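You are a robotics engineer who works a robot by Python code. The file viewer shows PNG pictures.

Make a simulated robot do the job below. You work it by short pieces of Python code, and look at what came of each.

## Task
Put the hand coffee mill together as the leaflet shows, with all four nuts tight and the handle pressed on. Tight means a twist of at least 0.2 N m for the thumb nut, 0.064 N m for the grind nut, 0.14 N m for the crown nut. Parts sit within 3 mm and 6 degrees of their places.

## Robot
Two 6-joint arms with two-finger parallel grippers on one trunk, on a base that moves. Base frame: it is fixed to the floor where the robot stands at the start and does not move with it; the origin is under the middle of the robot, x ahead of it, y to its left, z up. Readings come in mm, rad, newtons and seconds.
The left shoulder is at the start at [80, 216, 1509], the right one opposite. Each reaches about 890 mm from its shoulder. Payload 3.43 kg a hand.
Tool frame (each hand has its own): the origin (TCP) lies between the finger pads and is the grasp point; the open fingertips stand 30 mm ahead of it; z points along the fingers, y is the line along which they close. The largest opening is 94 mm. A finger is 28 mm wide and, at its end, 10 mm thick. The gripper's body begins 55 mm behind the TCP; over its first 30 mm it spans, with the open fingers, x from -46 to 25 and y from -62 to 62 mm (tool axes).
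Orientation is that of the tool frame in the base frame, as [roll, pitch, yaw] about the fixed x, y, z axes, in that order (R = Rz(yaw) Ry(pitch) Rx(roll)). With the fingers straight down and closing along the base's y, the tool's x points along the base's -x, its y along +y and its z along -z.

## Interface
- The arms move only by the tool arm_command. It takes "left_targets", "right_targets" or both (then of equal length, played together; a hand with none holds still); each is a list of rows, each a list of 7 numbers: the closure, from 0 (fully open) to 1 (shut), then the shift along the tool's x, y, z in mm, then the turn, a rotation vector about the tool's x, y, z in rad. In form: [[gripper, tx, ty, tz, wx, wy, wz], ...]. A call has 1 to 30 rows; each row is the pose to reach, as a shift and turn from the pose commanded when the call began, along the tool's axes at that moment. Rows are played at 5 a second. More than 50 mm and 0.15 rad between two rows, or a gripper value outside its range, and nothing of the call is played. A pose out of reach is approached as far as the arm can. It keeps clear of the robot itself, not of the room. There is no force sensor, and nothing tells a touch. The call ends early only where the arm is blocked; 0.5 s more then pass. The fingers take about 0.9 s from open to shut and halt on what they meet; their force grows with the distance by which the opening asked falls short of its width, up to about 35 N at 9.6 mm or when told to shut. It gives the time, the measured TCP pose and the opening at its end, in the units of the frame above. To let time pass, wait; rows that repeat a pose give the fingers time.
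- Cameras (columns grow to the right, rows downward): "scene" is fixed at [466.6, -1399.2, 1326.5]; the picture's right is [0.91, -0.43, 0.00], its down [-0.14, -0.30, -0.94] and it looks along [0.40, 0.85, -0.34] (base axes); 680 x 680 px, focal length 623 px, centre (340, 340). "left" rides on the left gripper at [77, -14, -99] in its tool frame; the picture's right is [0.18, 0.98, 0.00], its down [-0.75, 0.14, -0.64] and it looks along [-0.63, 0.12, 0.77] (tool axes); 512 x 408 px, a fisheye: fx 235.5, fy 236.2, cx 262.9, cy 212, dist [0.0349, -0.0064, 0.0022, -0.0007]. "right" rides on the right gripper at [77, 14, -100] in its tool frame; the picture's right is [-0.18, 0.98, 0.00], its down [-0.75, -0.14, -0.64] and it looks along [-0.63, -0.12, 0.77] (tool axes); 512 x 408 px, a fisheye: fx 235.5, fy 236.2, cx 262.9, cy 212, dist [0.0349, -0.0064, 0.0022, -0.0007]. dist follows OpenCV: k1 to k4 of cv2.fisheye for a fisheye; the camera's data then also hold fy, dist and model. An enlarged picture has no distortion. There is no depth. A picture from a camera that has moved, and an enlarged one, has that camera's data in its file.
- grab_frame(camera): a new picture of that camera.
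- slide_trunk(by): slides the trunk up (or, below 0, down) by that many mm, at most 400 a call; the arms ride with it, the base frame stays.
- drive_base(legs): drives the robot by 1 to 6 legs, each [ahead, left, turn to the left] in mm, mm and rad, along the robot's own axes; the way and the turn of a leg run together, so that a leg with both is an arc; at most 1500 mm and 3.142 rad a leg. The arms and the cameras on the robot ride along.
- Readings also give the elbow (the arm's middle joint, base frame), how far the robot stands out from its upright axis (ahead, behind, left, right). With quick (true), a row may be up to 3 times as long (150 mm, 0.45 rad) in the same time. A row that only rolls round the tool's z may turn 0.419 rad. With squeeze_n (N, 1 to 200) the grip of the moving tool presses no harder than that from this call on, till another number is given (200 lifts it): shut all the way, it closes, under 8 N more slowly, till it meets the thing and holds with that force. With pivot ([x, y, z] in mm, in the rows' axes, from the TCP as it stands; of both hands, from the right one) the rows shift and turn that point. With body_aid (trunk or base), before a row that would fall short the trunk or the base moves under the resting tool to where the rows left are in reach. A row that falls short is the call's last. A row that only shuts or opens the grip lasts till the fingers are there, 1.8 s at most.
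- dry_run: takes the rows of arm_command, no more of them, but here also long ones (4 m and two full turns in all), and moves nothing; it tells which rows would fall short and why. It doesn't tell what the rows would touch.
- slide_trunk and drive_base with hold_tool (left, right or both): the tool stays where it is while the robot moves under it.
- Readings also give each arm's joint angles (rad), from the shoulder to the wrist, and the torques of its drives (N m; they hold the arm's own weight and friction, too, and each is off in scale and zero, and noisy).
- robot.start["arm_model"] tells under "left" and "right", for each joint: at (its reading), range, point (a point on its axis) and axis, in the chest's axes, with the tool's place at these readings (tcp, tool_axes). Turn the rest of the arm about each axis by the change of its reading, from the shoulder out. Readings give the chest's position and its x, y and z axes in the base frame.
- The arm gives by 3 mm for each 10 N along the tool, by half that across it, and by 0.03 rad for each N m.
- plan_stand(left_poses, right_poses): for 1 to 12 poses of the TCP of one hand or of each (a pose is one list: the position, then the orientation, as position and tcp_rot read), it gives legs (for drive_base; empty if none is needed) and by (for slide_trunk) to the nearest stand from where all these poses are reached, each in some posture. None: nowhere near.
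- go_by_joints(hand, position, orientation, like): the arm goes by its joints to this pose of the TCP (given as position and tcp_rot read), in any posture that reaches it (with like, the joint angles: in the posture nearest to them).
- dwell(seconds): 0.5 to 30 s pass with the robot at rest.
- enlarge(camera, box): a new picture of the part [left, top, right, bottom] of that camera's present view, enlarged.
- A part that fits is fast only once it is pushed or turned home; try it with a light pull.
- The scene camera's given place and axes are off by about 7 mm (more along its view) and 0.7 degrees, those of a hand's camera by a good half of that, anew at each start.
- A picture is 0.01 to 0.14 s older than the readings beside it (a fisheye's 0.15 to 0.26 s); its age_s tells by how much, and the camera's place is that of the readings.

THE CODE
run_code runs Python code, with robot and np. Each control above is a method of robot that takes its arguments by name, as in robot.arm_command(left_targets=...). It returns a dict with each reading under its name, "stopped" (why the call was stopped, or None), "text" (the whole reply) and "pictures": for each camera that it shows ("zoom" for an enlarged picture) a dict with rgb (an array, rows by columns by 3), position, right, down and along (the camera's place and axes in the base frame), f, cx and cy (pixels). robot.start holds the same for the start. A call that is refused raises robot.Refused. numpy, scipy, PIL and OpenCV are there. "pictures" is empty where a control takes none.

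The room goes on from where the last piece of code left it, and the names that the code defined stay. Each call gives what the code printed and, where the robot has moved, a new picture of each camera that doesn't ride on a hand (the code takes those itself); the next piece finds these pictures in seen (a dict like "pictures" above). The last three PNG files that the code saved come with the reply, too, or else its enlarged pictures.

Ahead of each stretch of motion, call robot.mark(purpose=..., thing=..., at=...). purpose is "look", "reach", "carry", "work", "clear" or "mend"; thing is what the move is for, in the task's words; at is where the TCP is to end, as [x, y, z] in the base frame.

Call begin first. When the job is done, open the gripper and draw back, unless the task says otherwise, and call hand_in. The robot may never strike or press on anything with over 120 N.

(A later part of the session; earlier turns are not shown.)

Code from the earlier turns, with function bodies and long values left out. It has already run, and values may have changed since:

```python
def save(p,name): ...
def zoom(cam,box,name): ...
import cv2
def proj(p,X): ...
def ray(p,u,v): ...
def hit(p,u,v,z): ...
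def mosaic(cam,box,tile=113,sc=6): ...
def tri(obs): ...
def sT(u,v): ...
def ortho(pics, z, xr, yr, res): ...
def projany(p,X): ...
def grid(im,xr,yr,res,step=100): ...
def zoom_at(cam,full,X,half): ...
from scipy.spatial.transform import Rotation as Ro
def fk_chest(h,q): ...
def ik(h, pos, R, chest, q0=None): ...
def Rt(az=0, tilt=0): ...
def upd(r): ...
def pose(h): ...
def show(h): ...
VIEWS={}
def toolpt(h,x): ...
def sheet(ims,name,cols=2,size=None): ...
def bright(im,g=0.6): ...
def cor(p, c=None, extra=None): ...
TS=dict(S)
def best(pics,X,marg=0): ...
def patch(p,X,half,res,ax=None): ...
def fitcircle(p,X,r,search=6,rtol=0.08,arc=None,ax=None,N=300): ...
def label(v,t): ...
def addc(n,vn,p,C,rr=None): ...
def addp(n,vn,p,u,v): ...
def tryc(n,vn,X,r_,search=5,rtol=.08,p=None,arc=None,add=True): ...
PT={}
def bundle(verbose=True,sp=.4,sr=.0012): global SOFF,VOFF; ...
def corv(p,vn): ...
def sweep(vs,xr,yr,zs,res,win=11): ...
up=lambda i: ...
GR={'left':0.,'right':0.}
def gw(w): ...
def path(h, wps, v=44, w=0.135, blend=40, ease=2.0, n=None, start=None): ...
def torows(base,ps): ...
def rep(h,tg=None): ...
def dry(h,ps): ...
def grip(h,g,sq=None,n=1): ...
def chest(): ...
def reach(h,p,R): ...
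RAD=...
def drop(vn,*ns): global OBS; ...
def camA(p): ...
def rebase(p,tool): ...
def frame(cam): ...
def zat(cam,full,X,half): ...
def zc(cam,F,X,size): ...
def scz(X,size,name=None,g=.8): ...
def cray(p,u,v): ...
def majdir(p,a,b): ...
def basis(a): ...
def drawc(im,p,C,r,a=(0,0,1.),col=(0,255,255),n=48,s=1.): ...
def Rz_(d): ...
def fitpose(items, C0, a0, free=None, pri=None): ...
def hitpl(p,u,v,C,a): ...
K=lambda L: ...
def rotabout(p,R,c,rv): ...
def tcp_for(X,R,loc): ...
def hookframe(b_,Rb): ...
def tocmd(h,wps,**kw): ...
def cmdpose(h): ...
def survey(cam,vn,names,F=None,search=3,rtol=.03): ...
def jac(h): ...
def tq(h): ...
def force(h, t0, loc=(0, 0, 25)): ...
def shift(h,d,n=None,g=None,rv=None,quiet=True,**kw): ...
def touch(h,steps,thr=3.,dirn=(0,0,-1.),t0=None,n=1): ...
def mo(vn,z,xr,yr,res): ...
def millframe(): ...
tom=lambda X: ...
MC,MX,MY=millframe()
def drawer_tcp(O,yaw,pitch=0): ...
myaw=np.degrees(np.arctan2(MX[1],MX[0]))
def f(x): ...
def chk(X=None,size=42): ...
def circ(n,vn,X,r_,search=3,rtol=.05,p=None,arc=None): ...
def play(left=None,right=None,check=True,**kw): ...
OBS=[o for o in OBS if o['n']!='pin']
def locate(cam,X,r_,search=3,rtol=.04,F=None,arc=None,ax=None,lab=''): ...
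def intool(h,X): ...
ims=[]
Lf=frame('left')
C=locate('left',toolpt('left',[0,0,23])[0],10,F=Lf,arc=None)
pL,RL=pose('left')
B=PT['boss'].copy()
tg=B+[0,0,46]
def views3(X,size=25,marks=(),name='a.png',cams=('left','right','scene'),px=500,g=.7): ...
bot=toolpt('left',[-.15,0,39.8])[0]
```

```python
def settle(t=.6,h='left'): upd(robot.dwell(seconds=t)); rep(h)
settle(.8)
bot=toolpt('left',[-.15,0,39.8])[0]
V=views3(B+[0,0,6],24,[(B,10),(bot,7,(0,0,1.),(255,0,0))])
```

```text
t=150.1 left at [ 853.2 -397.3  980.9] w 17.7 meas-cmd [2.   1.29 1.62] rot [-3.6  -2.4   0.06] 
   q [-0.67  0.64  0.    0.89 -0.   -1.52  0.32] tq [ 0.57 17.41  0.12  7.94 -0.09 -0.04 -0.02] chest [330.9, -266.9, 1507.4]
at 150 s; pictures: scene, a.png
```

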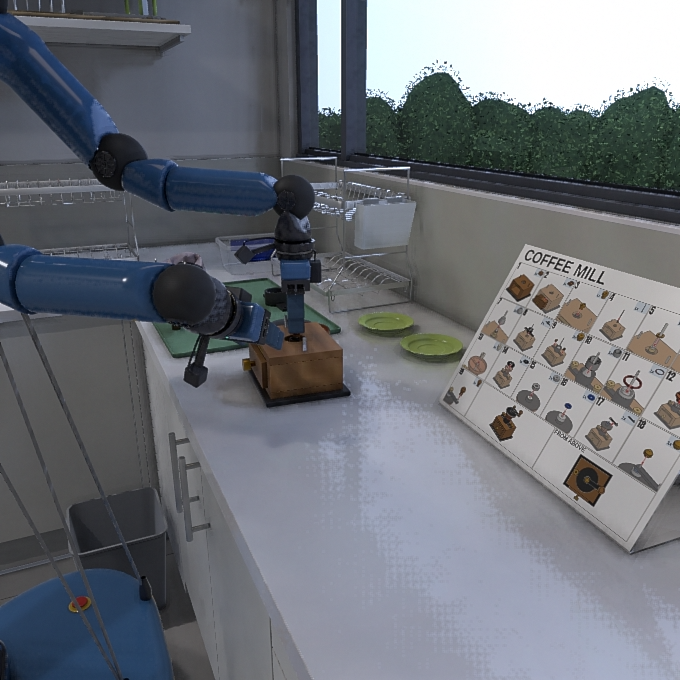

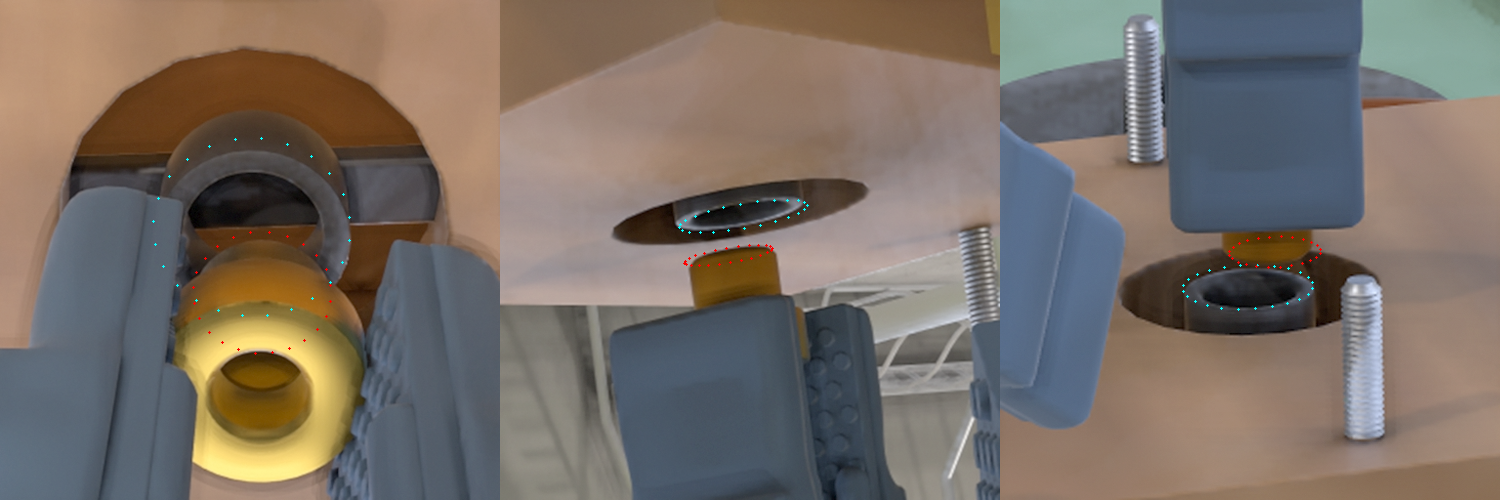

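```python
def rel(X0,items):
    # items: (pic, target uv, part uv, dz of the clicked part point over the part's reference); returns part - target
    A=np.zeros((3,3)); b_=np.zeros(3); rays=[]
    for q,ut,up,dz in items:
        s=q.get('s',1.); dt=ray(q,ut[0]/s,ut[1]/s); o=np.array(X0,float)-dt*np.linalg.norm(np.array(X0)-q['position'])-np.array([0,0,dz]); d_=ray(q,up[0]/s,up[1]/s)
        P=np.eye(3)-np.outer(d_,d_); A+=P; b_+=P@o; rays.append((o,P))
    X=np.linalg.solve(A,b_); print('offset',X-X0,'res',[round(float(np.linalg.norm(P@(X-o))),2) for o,P in rays]); return X-X0
def uvc(q,X,r_,search=3,rtol=.04,arc=None,lab=''):
    C,rr,v=fitcircle(q,X,r_,search,rtol,arc); ims.append(label(cv2.resize(v,(300,300)),f'{lab} {rr:.1f} {C.round(1)}')); return projany(q,C)[0]*q.get('s',1.)
ims=[]; ql=V['left']
ut=uvc(ql,B,10,3,.02,arc=(-30,200)); up=uvc(ql,toolpt('left',[-.15,0,21.8])[0],10)
print(ut,up); sheet(ims,'a.png')
d_=rel(B,[(ql,ut,up,18),(V['right'],(239,214),(234,255),0),(V['scene'],(248.5,288),(267,252),0)])
```

```text
[252.7  242.49] [259.85 395.47]
offset [3.19 0.49 5.38] res [0.07, 0.28, 0.26]
at 150 s; pictures: a.png
```

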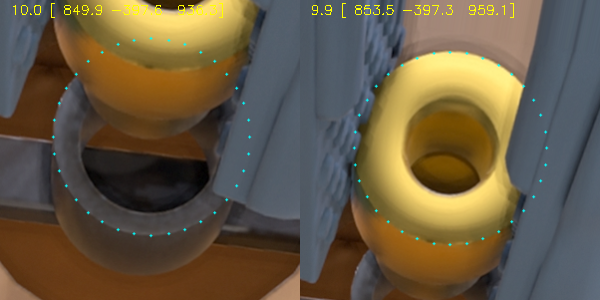

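```python
def nudge(h,d,n=2,hold=2,rv=None,g=None,piv=None,quiet=False):
    p,R=pose(h); R2_=R if rv is None else Ro.from_rotvec(rv).as_matrix()@R
    p2=p+np.array(d,float)
    if piv is not None and rv is not None: p2=rotabout(p,R,np.array(piv,float),np.array(rv,float))[0]+np.array(d,float)
    ps=path(h,[(p2,R2_,g)],n=n); return play(**{h:ps+[ps[-1]]*hold},quiet=quiet)
nudge('left',[-3.2,-.5,-3.6])
V=views3(B+[0,0,4],20,[(B,10)])
```

```text
t=150.9 left at [ 847.6 -399.1  974.7] w 17.7 meas-cmd [-0.39 -0.02 -0.99] rot [-3.6  -2.4   0.06] | off target [-2.4 -1.3 -2.6] [0. 0. 0.] 
   q [-0.67  0.63  0.    0.89 -0.   -1.51  0.33] tq [ 0.45 17.54  0.23  7.88 -0.03 -0.04  0.  ] chest [330.9, -267.1, 1507.4]
at 151 s; pictures: scene, a.png
```

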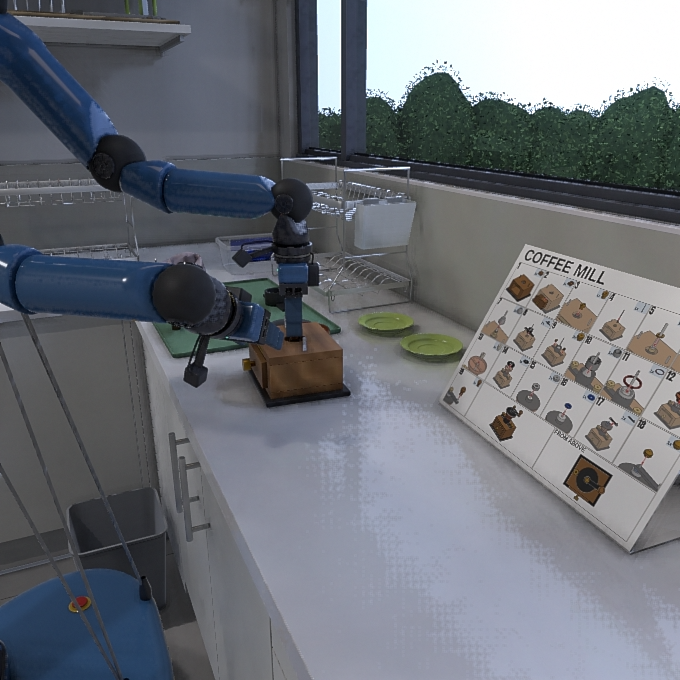

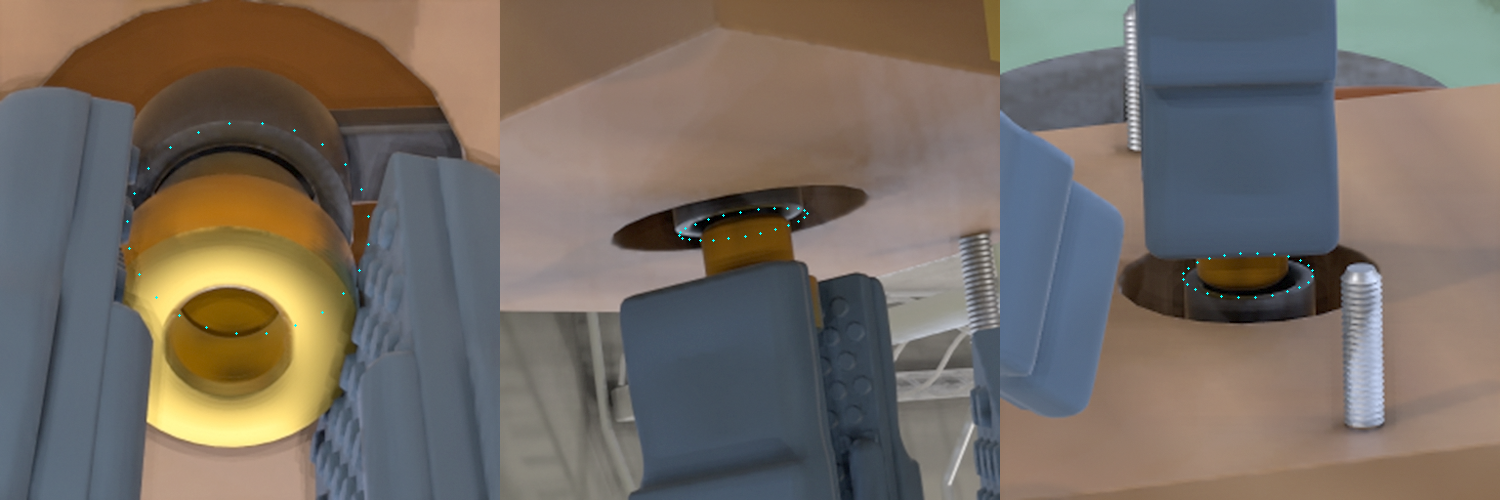

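```python
t0=tq('left'); nudge('left',[.7,-.3,0],n=1,hold=1)
touch('left',[3,3,2,1.2,1.2],thr=3,t0=t0)
settle(.5); V=views3(B+[0,0,4],20,[(B,10)])
```

```text
t=151.4 left at [ 847.7 -399.1  974.8] w 17.7 meas-cmd [-0.99  0.28 -0.89] rot [-3.6  -2.4   0.06] | off target [-0.6  0.3  0.1] [0. 0. 0.] 
   q [-0.67  0.63  0.    0.89 -0.   -1.51  0.33] tq [ 0.5  17.64  0.26  7.8  -0.07 -0.04 -0.01] chest [330.9, -266.9, 1507.4]
  step 3 pos [ 848.7 -398.2  973.3] dev [0.02 1.17 0.61] F [-0.14  0.58  1.38]
  step 3 pos [ 847.3 -398.   970.9] dev [-1.38  1.36  1.21] F [1.08 0.09 0.46]
  step 2 pos [ 848.1 -399.8  969.1] dev [-0.57 -0.45  1.41] F [1.16 1.88 0.96]
  step 1.2 pos [ 848.2 -398.7  966.1] dev [-0.46  0.65 -0.39] F [1.24 2.4  0.95]
  step 1.2 pos [ 848.6 -398.4  965.9] dev [-0.05  0.94  0.61] F [-0.03  0.72  2.21]
t=154.3 left at [ 848.6 -398.4  965.9] w 17.7 meas-cmd [-0.05  0.94  0.61] rot [-2.99 -3.68  3.06] 
   q [-0.67  0.64  0.    0.83 -0.   -1.47  0.33] tq [ 0.05 16.52  0.28  7.38  0.16  0.17 -0.02] chest [331.1, -267.7, 1509.8]
at 154 s; pictures: scene, a.png
```

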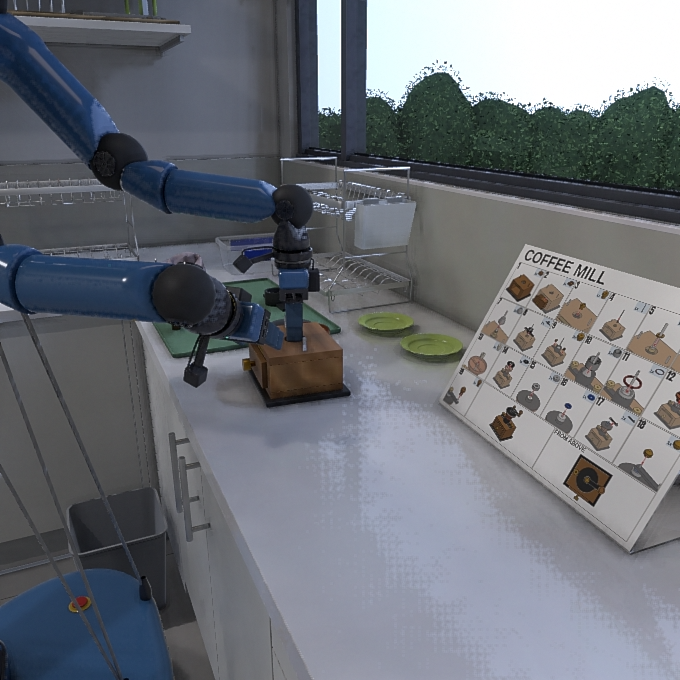

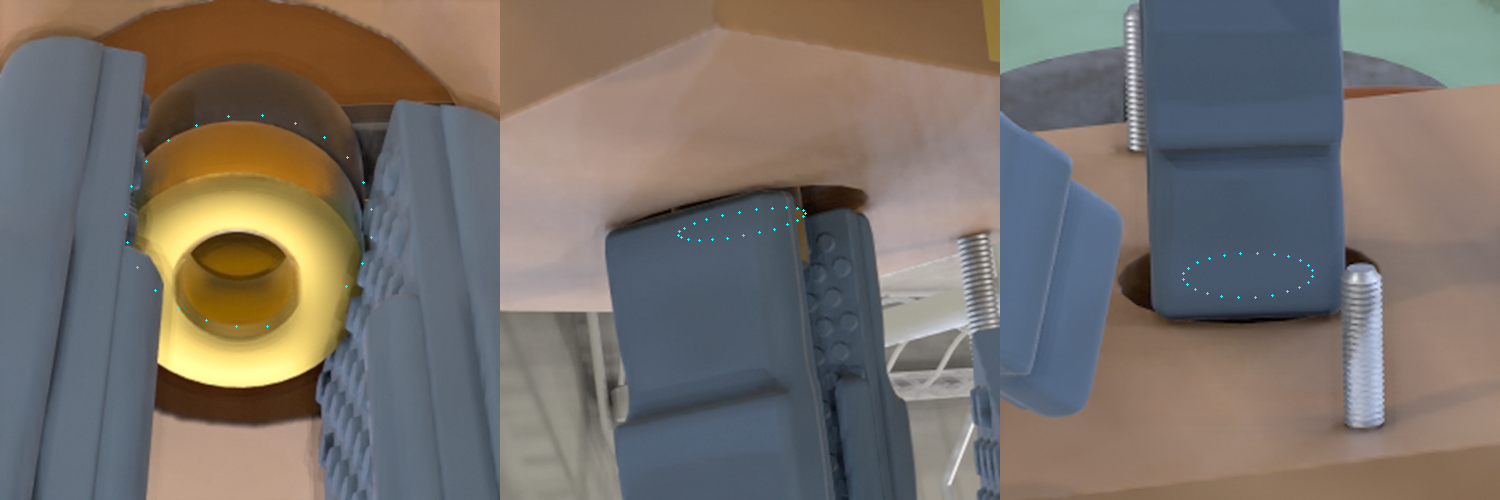

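```python
robot.mark(purpose='clear',thing='brass bushing',at=(B+[0,0,75]).tolist())
pL,RL=pose('left')
play(left=[(pL+[0,0,.6],RL,gw(30))]*3+path('left',[(pL+[0,0,45],RL,gw(30))],v=25)[1:]+[(pL+[0,0,45],RL,gw(30))]*2 if not GR.update(left=gw(30)) else None)
V=views3(B+[0,0,5],22,[(B,10),(B+[0,0,8],10)])
# the shaft on the tray
qs=cor(TS); q1=best([corv(p,'L1') for p in VIEWS['L1']],np.array([700,139,990.]),20)
ims=[]; circ('collar','L1',[700,139,869],7.5,4,.1); circ('collar','L2',[700,139,869],7.5,4,.1); sheet(ims,'b.png'); OBS=[o for o in OBS if o['n']!='collar']
for u,v in ((165.5,78),(169,110),(171,133),(173,157),(187,286),(195,355),(196,362)): 
    print((u,v),hitpl(qs,u,v,np.array([700,139.3,0]),np.array([.15,.99,0])))
```

```text
t=156.7 left at [ 848.2 -398.9 1012.3] w 30.0 meas-cmd [-0.62  0.58  2.01] rot [-2.99 -3.68  3.06] | off target [-0.4 -0.5  1.4] [0. 0. 0.] 
   q [-0.67  0.61  0.    1.02 -0.   -1.64  0.33] tq [ 0.28 17.47  0.23  7.99 -0.07 -0.05  0.  ] chest [332.2, -268.4, 1509.7]
(165.5, 78) [700.26 139.26 991.29]
(169, 110) [700.27 139.26 978.17]
(171, 133) [700.08 139.29 968.7 ]
(173, 157) [699.85 139.32 958.78]
(187, 286) [699.85 139.32 904.6 ]
(195, 355) [700.05 139.29 875.05]
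(196, 362) [700.15 139.28 872.02]
at 157 s; pictures: scene, a.png, b.png
```

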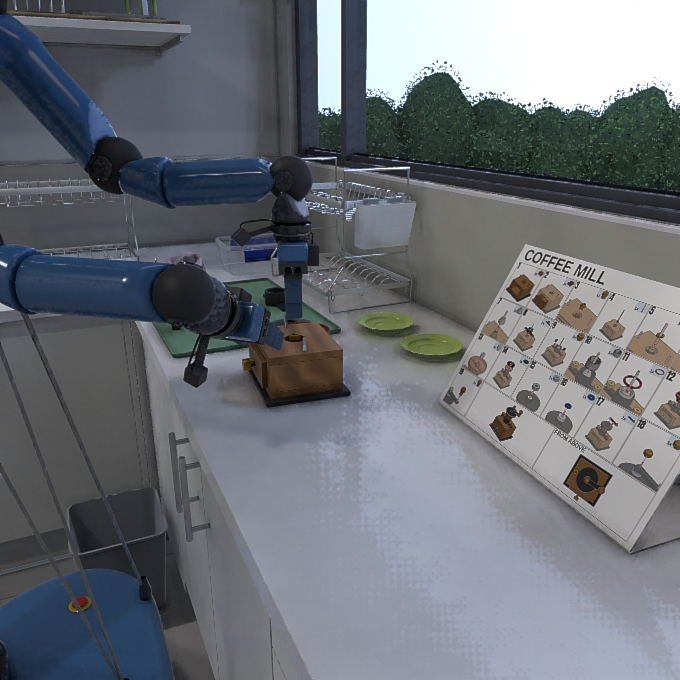

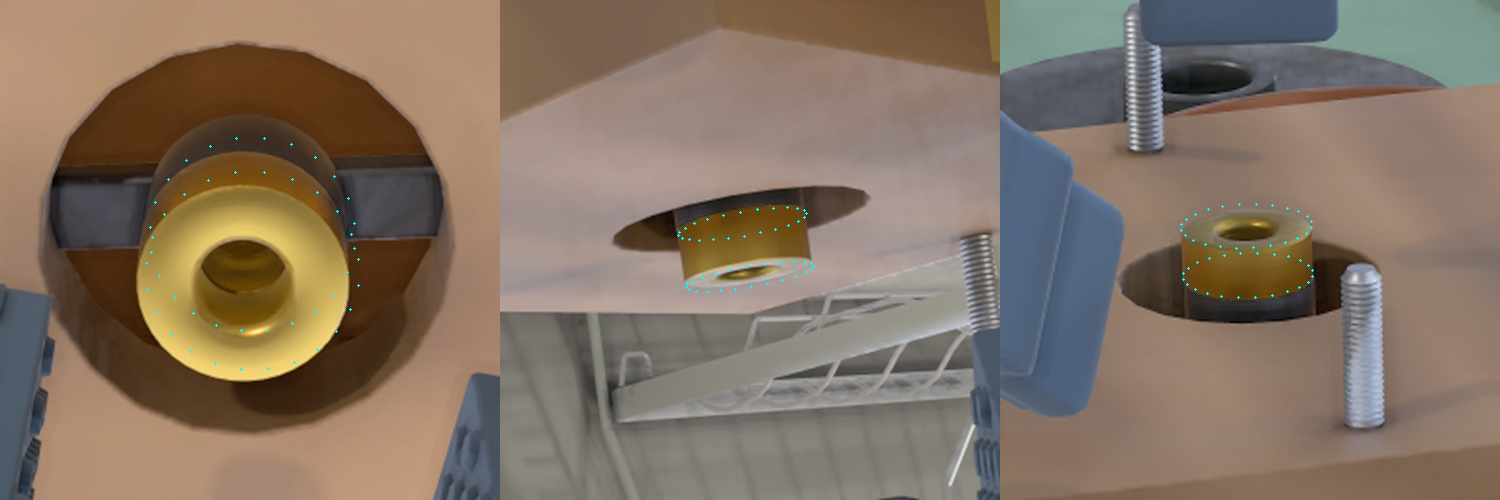

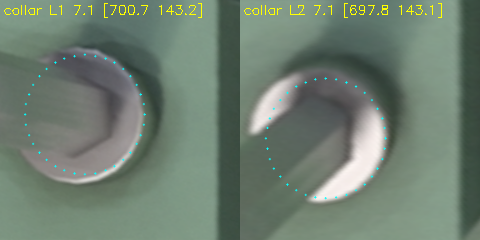

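```python
def go(h,wps,hold=2,**kw):
    pk={k_:kw.pop(k_) for k_ in('quiet','squeeze_n','check') if k_ in kw}
    ps=path(h,wps,**kw); return play(**{h:ps+[ps[-1]]*hold},**pk)
robot.mark(purpose='reach',thing='shaft',at=[700,139.5,965])
go('left',[([830,-340,1045],Rt(-15,0)),([700,139.5,1048],Rt(0,0),gw(36)),([700,139.5,1000],)],blend=30)
Lf=frame('left'); ql=cor(zc('left',Lf,[700,139.5,978],18)); qh=cor(zc('left',Lf,[700,139.5,888],20))
def pim(q,X,half,px=500,g=.7,marks=()):
    im,e1,e2=patch(q,X,half,2*half/px); im=bright(im,g)[:px,:px].copy(); cv2.drawMarker(im,(px//2,px//2),(0,255,255),0,10); return im
sheet([bright(ql['rgb'],.8),bright(qh['rgb'],.8),pim(ql,[700,139.5,991.3],8),pim(ql,[700,139.5,968.7],8),pim(qh,[700,139.5,875],10),pim(qh,[700,139.5,904],10)],'a.png',3)
```

```text
Traceback (most recent call last):
  File "code91", line 6, in <module>
    go('left',[([830,-340,1045],Rt(-15,0)),([700,139.5,1048],Rt(0,0),gw(36)),([700,139.5,1000],)],blend=30)
    ~~^^^^^^^^^^^^^^^^^^^^^^^^^^^^^^^^^^^^^^^^^^^^^^^^^^^^^^^^^^^^^^^^^^^^^^^^^^^^^^^^^^^^^^^^^^^^^^^^^^^^^
  File "code91", line 4, in go
    ps=path(h,wps,**kw); return play(**{h:ps+[ps[-1]]*hold},**pk)
                                ~~~~^^^^^^^^^^^^^^^^^^^^^^^^^^^^^
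  File "code82", line 10, in play
    if 'every row' not in r['text']: raise RuntimeError(r['text'])
                                     ^^^^^^^^^^^^^^^^^^^^^^^^^^^^^
RuntimeError: left hand would fall short: row 9, 10, 11, 12, 13 (row 9: joint 5 at its end (1 is at the shoulder); short by 22.0 mm and 0.017 rad; another posture of the arm reaches the last pose; with body_aid the robot looks for a place from which the rows are in reach)
at 157 s; pictures: scene
```

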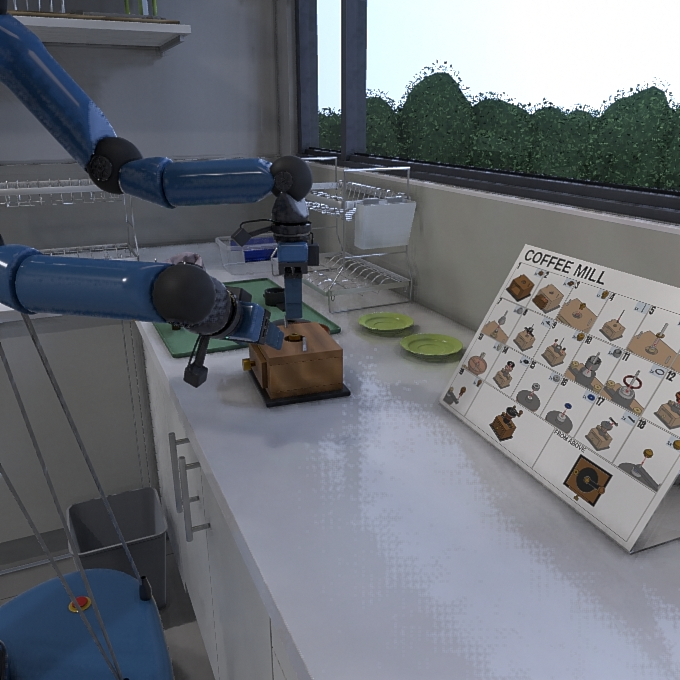

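```python
go('left',[([830,-340,1030],Rt(-15,3)),([715,60,1034],Rt(0,6),gw(36)),([700,139.5,1032],Rt(0,2)),([700,139.5,1000],Rt(0,0))],blend=20)
Lf=frame('left'); ql=cor(zc('left',Lf,[700,139.5,978],18)); qh=cor(zc('left',Lf,[700,139.5,888],20))
def pim(q,X,half,px=500,g=.7,marks=()):
    im,e1,e2=patch(q,X,half,2*half/px); im=bright(im,g)[:px,:px].copy(); cv2.drawMarker(im,(px//2,px//2),(0,255,255),0,10); return im
sheet([bright(ql['rgb'],.8),bright(qh['rgb'],.8),pim(ql,[700,139.5,991.3],8),pim(ql,[700,139.5,968.7],8),pim(qh,[700,139.5,875],10),pim(qh,[700,139.5,904],10)],'a.png',3)
```

```text
t=160.4 left at [700.6 138.5 998.8] w 34.9 meas-cmd [-1.63 -0.91 -1.34] rot [-5.58 -1.67  2.48] | off target [ 0.6 -1.  -1.2] [-2.59  2.   -0.59] 
   q [ 0.59 -0.01  0.    1.89  0.   -1.87 -0.59] tq [ 0.    7.33  0.21  7.97 -0.14 -0.01  0.04] chest [332.2, -268.6, 1509.7]
at 160 s; pictures: scene, a.png
```

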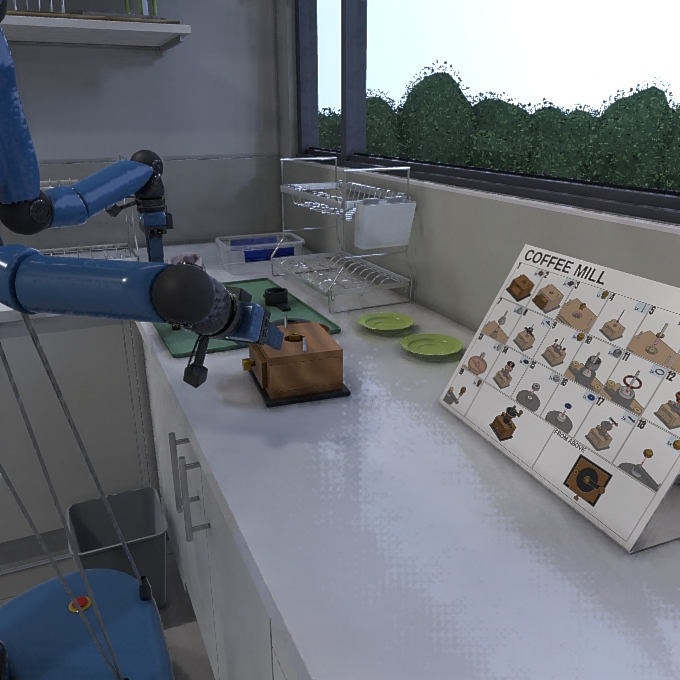

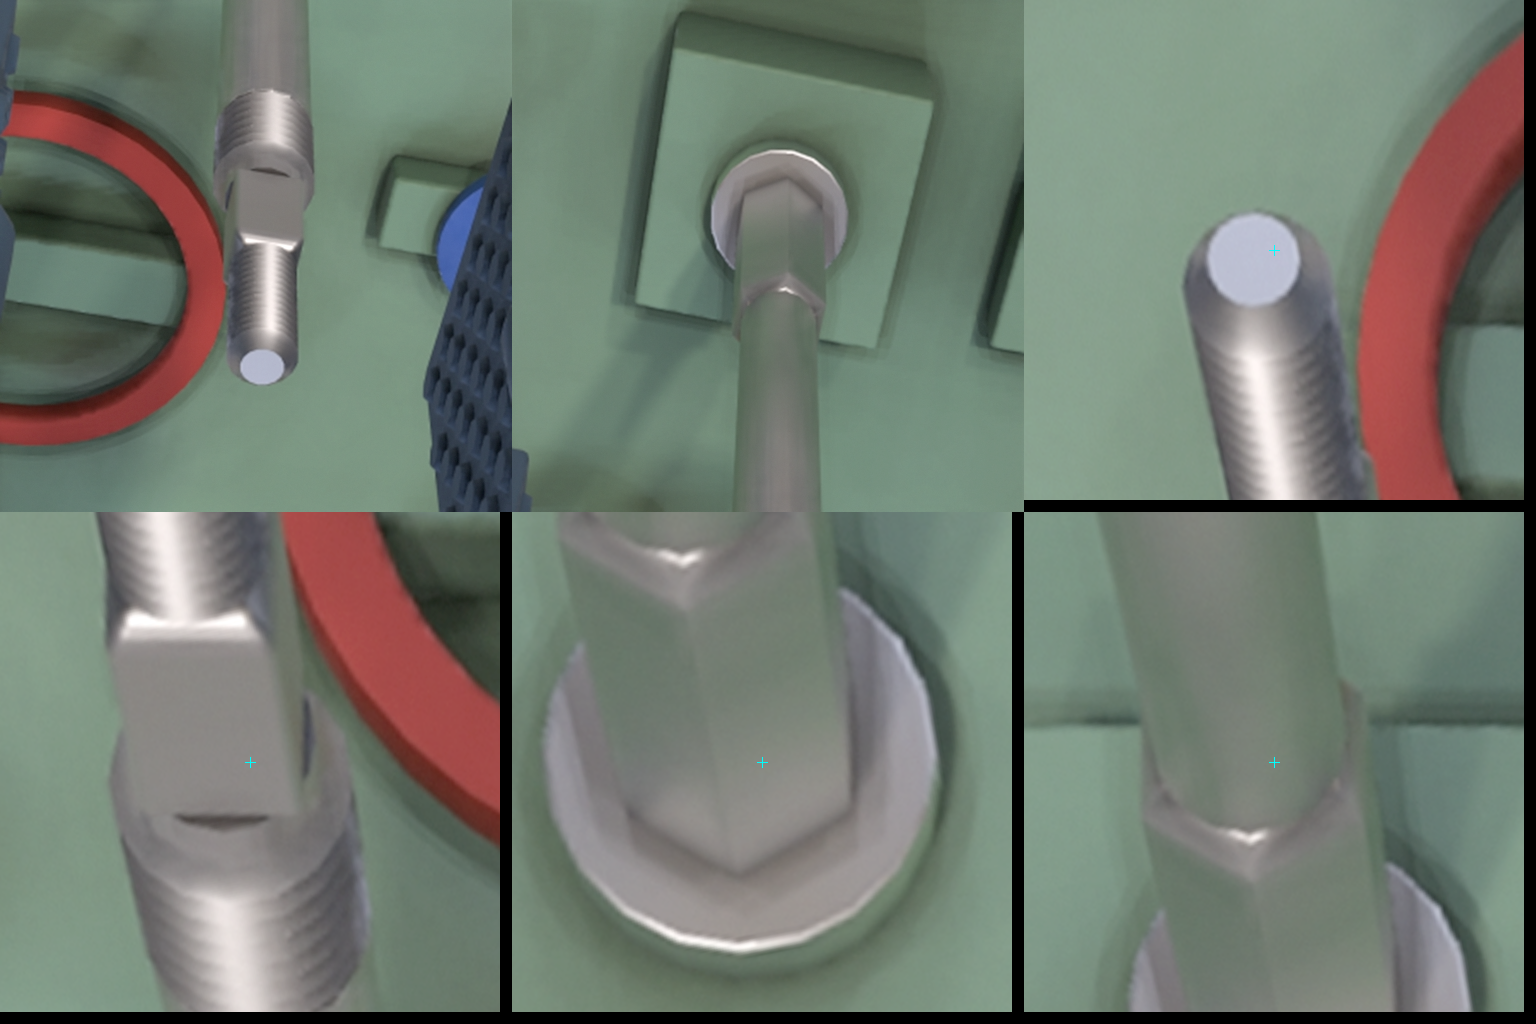

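```python
go('left',[([700,140.3,964],Rt(0,0),gw(22))],v=16,hold=0)
grip('left',1.,sq=200); pG,RG=pose('left')
robot.mark(purpose='carry',thing='shaft',at=[848,-398,1036])
go('left',[(pG+[0,0,30],)],v=14)
Lf=frame('left'); pL,RL=pose('left'); a=zc('left',Lf,pL+[0,0,-95],22); b=zc('left',Lf,pL+[0,0,10],25); c=zc('right',frame('right'),pL+[0,0,-95],30)
sheet([bright(p['rgb'],.8) for p in(a,b,c)],'a.png',3)
```

```text
t=162.2 left at [700.3 141.5 965.2] w 26.3 meas-cmd [-1.27  0.1  -0.15] rot [ 0.01 -1.68  0.88] | off target [0.3 1.2 1.2] [ 5.59 -0.   -1.59] 
   q [ 0.59 -0.02  0.    1.79 -0.   -1.76 -0.59] tq [-0.05  6.75 -0.05  8.16 -0.18  0.06  0.04] chest [332.2, -268.3, 1509.7]
t=162.8 left at [700.5 141.5 965.5] w 7.2 meas-cmd [-1.07  0.1   0.15] rot [ 0.01 -1.68  0.88] 
   q [ 0.59 -0.02  0.    1.79 -0.   -1.76 -0.59] tq [ 0.21  7.54  0.09  7.52 -0.05  0.09  0.03] chest [332.3, -268.3, 1509.7]
t=164.3 left at [700.5 142.4 995. ] w 7.2 meas-cmd [-1.12  1.   -0.35] rot [ 0.01 -1.68  0.88] | off target [ 0.   0.9 -0.5] [0. 0. 0.] 
   q [ 0.59 -0.01  0.    1.87 -0.   -1.85 -0.59] tq [ 0.51  8.05  0.23  7.94 -0.06  0.06 -0.03] chest [332.3, -268.3, 1509.7]
at 164 s; pictures: scene, a.png
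```

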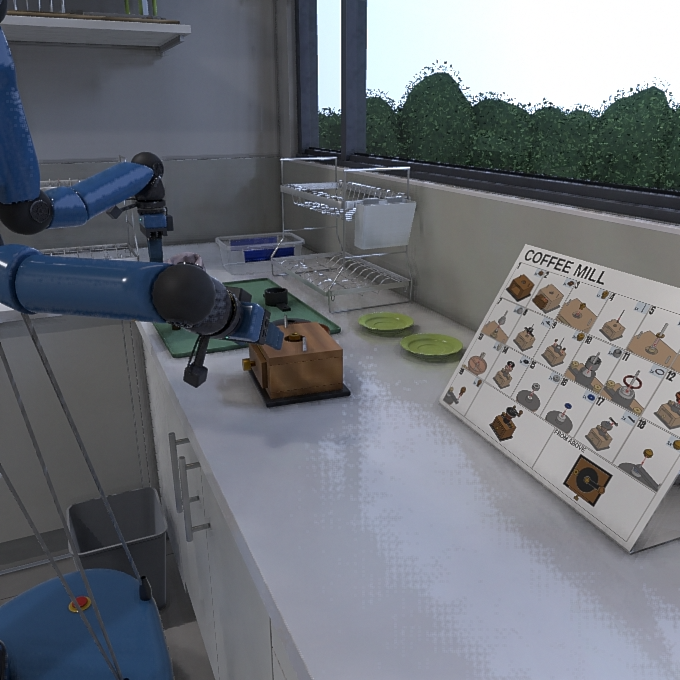

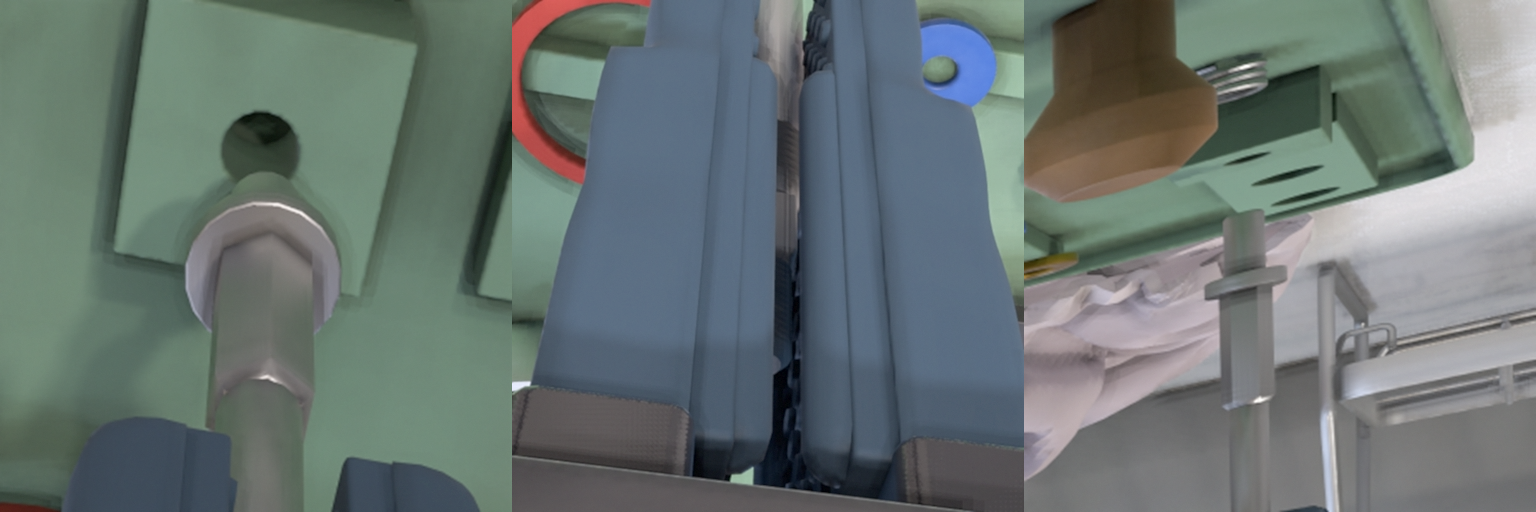

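```python
B=PT['boss'].copy(); BT=B+[0,0,8]; RSH=Rt(myaw-.8,0); tg=BT+[0,0,107.5+5]
go('left',[([740,90,1025],Rt(0,3)),([815,-180,1062],Rt(-4,6)),([835,-330,1078],Rt(myaw,2)),(tg+[0,0,16],RSH),(tg,)],blend=30,hold=3)
V=views3(BT+[0,0,8],24,[(BT,10),(toolpt('left',[0,0,107.5])[0],4,(0,0,1.),(255,0,0))])
```

```text
t=168.3 left at [ 847.9 -399.9 1057.1] w 7.2 meas-cmd [-1.42 -1.27  0.22] rot [-2.82 -3.33  1.8 ] | off target [-0.67 -2.4   0.33] [-2.83 -1.65  0.92] 
   q [-0.67  0.61  0.    1.16  0.   -1.77  0.54] tq [ 0.62 17.87  0.3   8.03 -0.1  -0.07 -0.01] chest [332.6, -268.8, 1509.7]
at 168 s; pictures: scene, a.png
```

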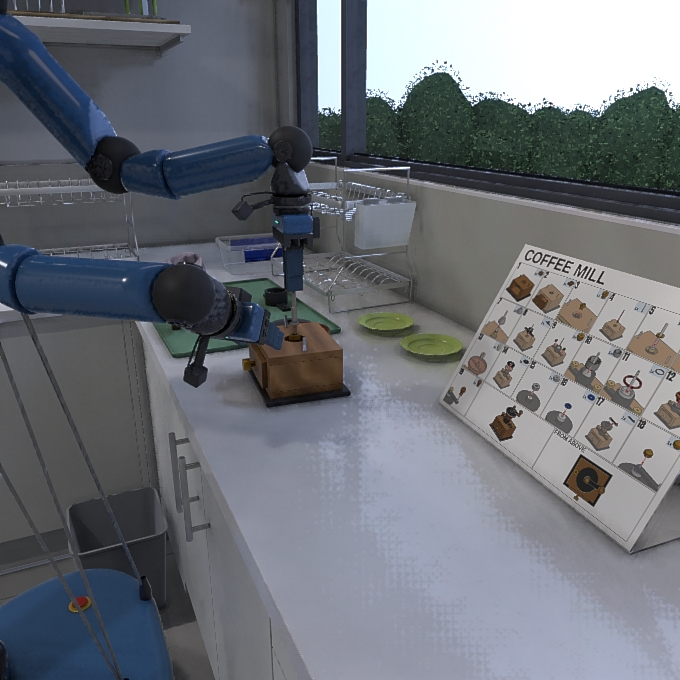

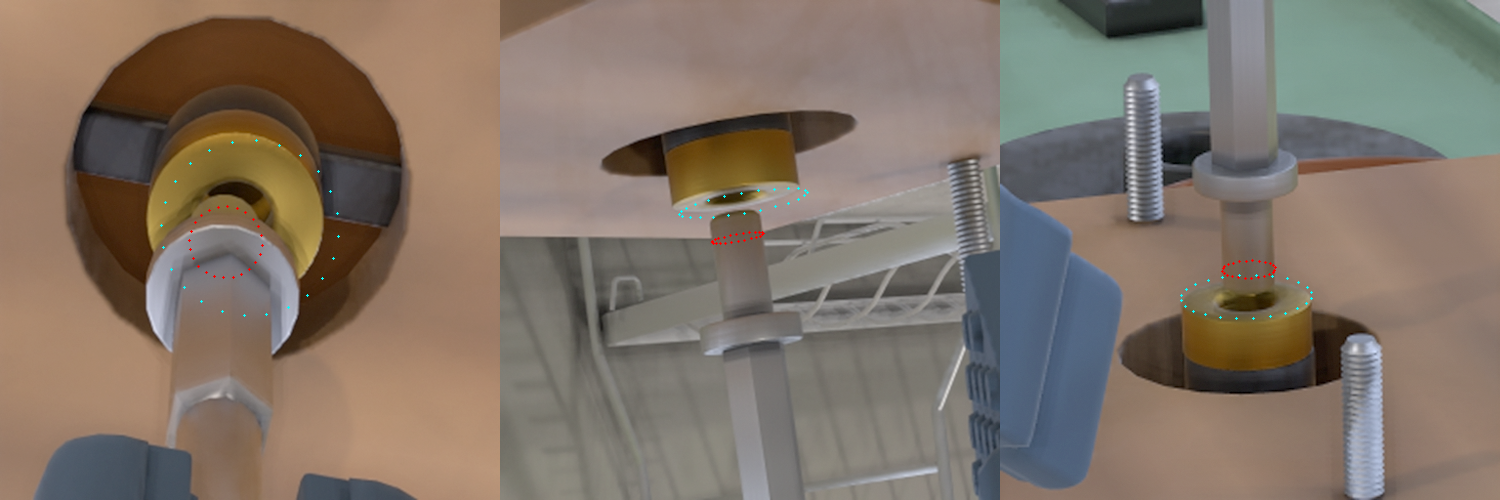

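```python
ims=[]; ql=V['left']; ut=uvc(ql,BT,10,3,.02,arc=(-20,200)); up=uvc(ql,toolpt('left',[0,0,90.5])[0],8,3,.04,arc=(-30,210)); sheet(ims,'b.png')
d_=rel(BT,[(ql,ut,up,19.5),(V['right'],(235,198),(235.5,214),0),(V['scene'],(246.5,297),(248,285),0)])
V2=views3(BT+[0,0,45],50,[(BT+[d_[0],d_[1],z],4.2) for z in (10,30,55,78)],cams=('right','scene'),px=700)
```

```text
offset [-0.18 -1.    2.45] res [0.21, 0.33, 0.18]
at 168 s; pictures: b.png, a.png
```

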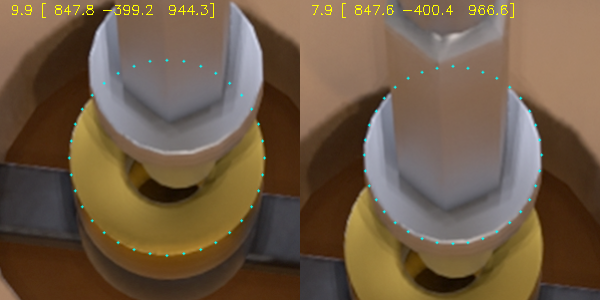

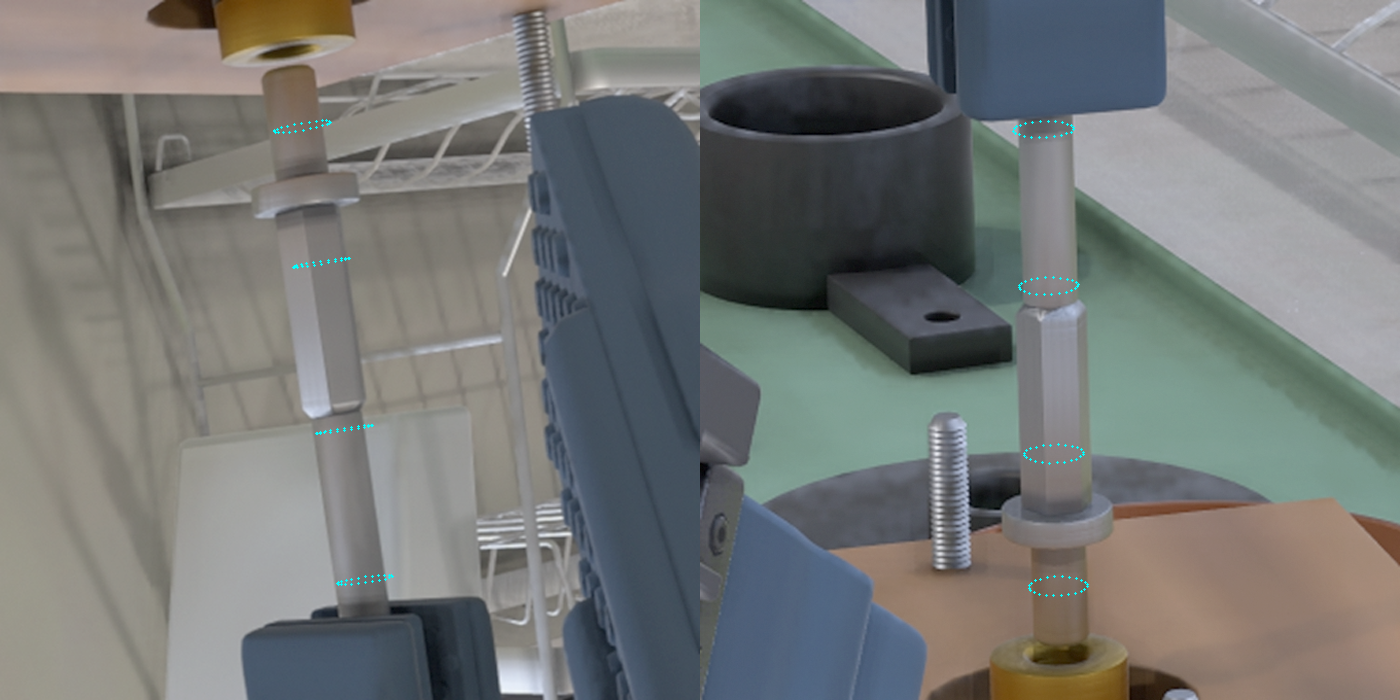

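```python
t0=tq('left'); pL,RL=pose('left')
go('left',[(pL+[.2,.85,-1],),(pL+[.2,.85,-7],)],n=3,hold=0,blend=.5); F=force('left',t0,(0,0,100)); print(F)
if F[2]<3: touch('left',[9,2,1.2,1.2],thr=3,t0=t0)
settle(.5); V=views3(BT+[0,0,8],24,[(BT,10)])
```

```text
t=169.1 left at [ 849.2 -397.9 1051.6] w 7.2 meas-cmd [-0.3  -0.14  1.72] rot [-2.82 -3.33  1.8 ] | off target [1.1  1.15 1.5 ] [-0.  0. -0.] 
   q [-0.67  0.61  0.    1.16  0.   -1.76  0.54] tq [ 0.43 16.83  0.19  8.45 -0.07  0.09  0.04] chest [332.5, -268.7, 1509.7]
[-0.3   0.44  1.23]
  step 9 pos [ 848.8 -397.9 1043.5] dev [-0.67 -0.17  2.62] F [ 0.31  0.19 -0.  ]
  step 2 pos [ 847.9 -397.1 1040.2] dev [-1.57  0.63  1.32] F [-0.26  0.38  0.22]
  step 1.2 pos [ 849.5 -397.4 1038.7] dev [0.04 0.33 1.02] F [-0.37  0.44  0.61]
  step 1.2 pos [ 849.2 -397.3 1038.7] dev [-0.26  0.42  2.22] F [-0.16  0.68  3.98]
t=171.9 left at [ 849.1 -397.3 1038.7] w 7.2 meas-cmd [-0.36  0.42  2.22] rot [-4.34 -7.16  1.8 ] 
   q [-0.67  0.6   0.    1.12  0.   -1.72  0.54] tq [ 0.36 15.75  0.06  6.78  0.05 -0.15 -0.03] chest [332.2, -268.4, 1509.7]
at 172 s; pictures: scene, a.png
```

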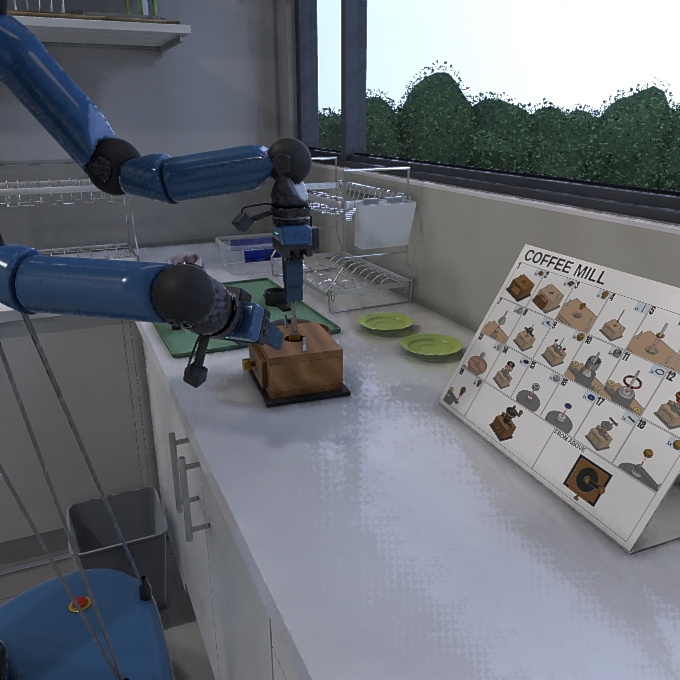

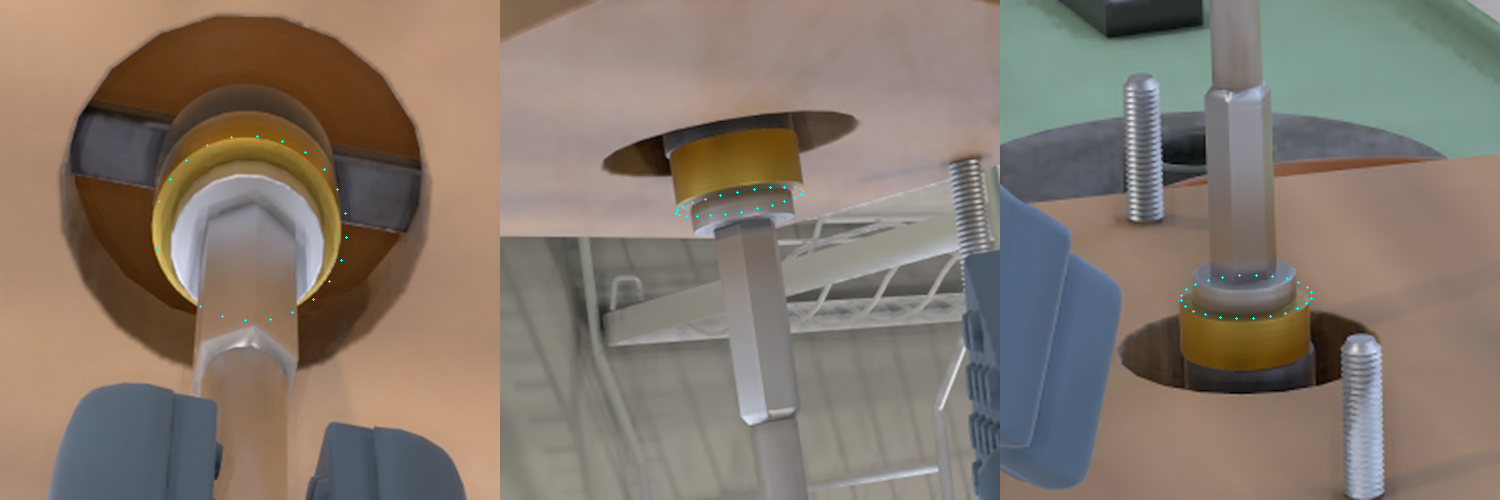

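```python
robot.mark(purpose='clear',thing='shaft',at=[810,-385,1045])
pL,RL=pose('left'); nudge('left',[0,0,.8],n=1,hold=2,g=gw(40),quiet=True)
def gloc(tilt,h,dx=0.):
    # point of the finger's face, h above its lowest corner, midway across, in tool axes
    t=np.radians(tilt); c=min(h/np.tan(t),29*np.cos(t)+(h-29*np.sin(t))*-np.tan(t) if h>29*np.sin(t) else 1e9); m=(c-h*np.tan(t))/2+dx
    return np.array([14.5-m*np.cos(t)-h*np.sin(t),0,30+m*np.sin(t)-h*np.cos(t)])
TL=40; WL=gloc(TL,7.6); print(WL)
Wc=PT['washer']-[0,0,1.5]; RW=Rt(90,TL); tg=tcp_for(Wc,RW,WL); print(tg,reach('left',tg,RW))
pL,RL=pose('left')
robot.mark(purpose='reach',thing='brass washer',at=tg.tolist())
go('left',[(pL-45*MX+[0,3,4],RL),([770,-200,1035],Rt(15,15)),(tg+[0,-40,95],Rt(80,TL-3)),(tg+[0,0,24],RW,gw(38))],blend=25,hold=3)
V=views3(BT+[0,0,60],70,[(BT+[0,0,z],4.2) for z in (3,33,87,119)],cams=('right','scene'),px=700,name='b.png')
ims=[]; Lf=frame('left'); C=locate('left',PT['washer'],12,F=Lf); ims.append(cv2.resize(zc('left',Lf,Wc+[0,0,10],40)['rgb'],(300,300))); sheet(ims,'a.png')
```

```text
[ 8.59  0.   25.04]
[765.44 277.2  887.02] (array([ 0.52,  0.2 ,  0.  ,  1.11, -0.7 , -1.04,  1.34]), 0.0)
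t=178.1 left at [765.8 277.7 908.3] w 38.0 meas-cmd [-0.76  0.42 -2.85] rot [-5.83 -0.47 -0.73] | off target [ 0.36  0.5  -2.72] [-4.13  1.99 -0.54] 
   q [ 0.51  0.18  0.    1.22 -0.67 -1.11  1.28] tq [ 0.9  10.54  0.35  7.89 -0.75  0.33 -0.09] chest [332.6, -268.2, 1509.7]
at 178 s; pictures: scene, b.png, a.png
```

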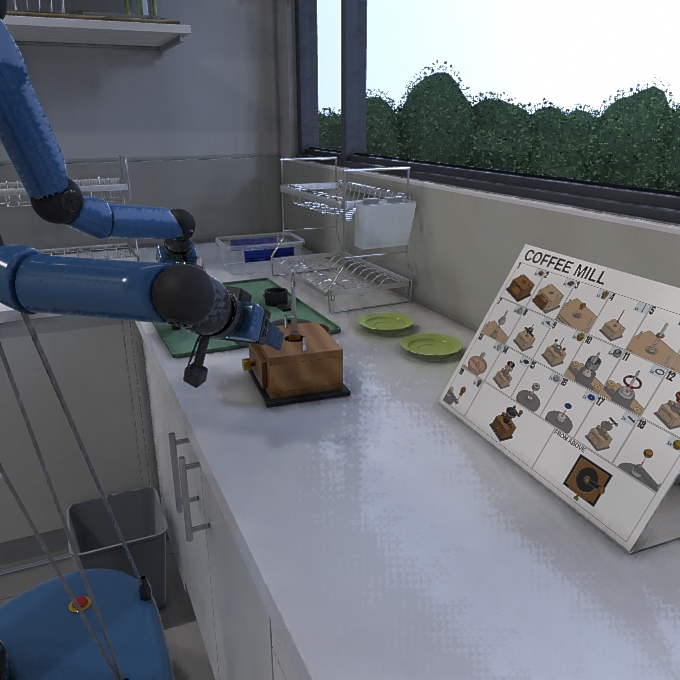

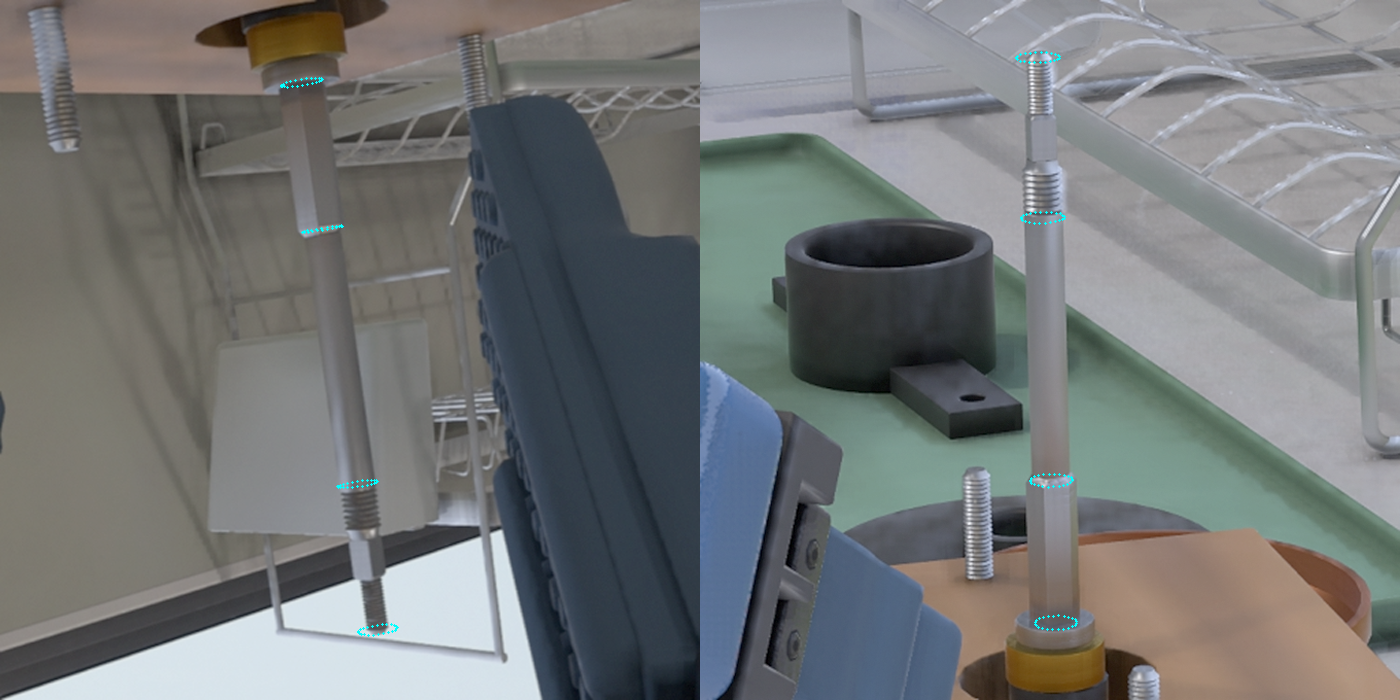

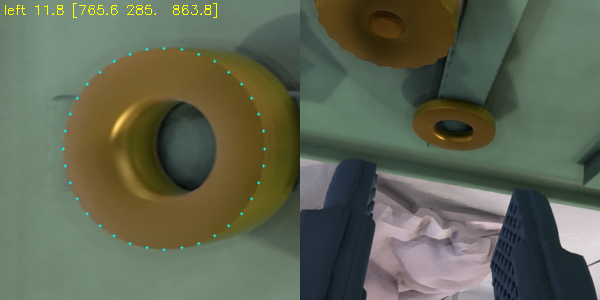

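```python
tg=tcp_for([765.6,286.2,861.9],RW,WL); t0=tq('left')
go('left',[(tg,RW,gw(34))],v=10,hold=1); print(force('left',t0))
Lf=frame('left'); a=zc('left',Lf,Wc,26)
grip('left',1.,sq=16); settle(.5)
Lf=frame('left'); b=zc('left',Lf,Wc,26); ims=[]; C=locate('left',toolpt('left',WL)[0]+[0,0,1.5],12,F=Lf); print(intool('left',C-[0,0,1.5]))
sheet([bright(a['rgb'],.7),bright(b['rgb'],.7),ims[0]],'a.png',3)
```

```text
t=179.4 left at [765.8 276.4 887.6] w 34.4 meas-cmd [-0.55  0.01 -1.85] rot [ 0.04 -0.92  2.68] | off target [ 0.2  -0.28  1.  ] [ 5.87 -0.44  3.41] 
   q [ 0.51  0.2   0.    1.12 -0.71 -1.05  1.35] tq [ 0.8  10.41  0.39  8.16 -0.77  0.17  0.01] chest [332.5, -268.2, 1509.7]
[ 0.71  1.14 -1.37]
t=180.6 left at [766.1 275.9 888.1] w 23.1 meas-cmd [-0.25 -0.49 -1.35] rot [ 2.04 -1.68  2.03] 
   q [ 0.51  0.2   0.    1.12 -0.71 -1.05  1.35] tq [-0.12  9.99  0.07  7.83 -0.73  0.1   0.03] chest [332.2, -268.5, 1509.7]
t=181.1 left at [766.1 275.9 888.1] w 23.1 meas-cmd [-0.25 -0.49 -1.35] rot [ 2.04 -1.68  1.03] 
   q [ 0.5   0.2   0.    1.12 -0.71 -1.05  1.35] tq [ 0.36 10.28  0.14  7.32 -0.58  0.15 -0.01] chest [332.2, -268.4, 1509.7]
[ 9.35 -0.05 24.39]
at 181 s; pictures: scene, a.png
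```

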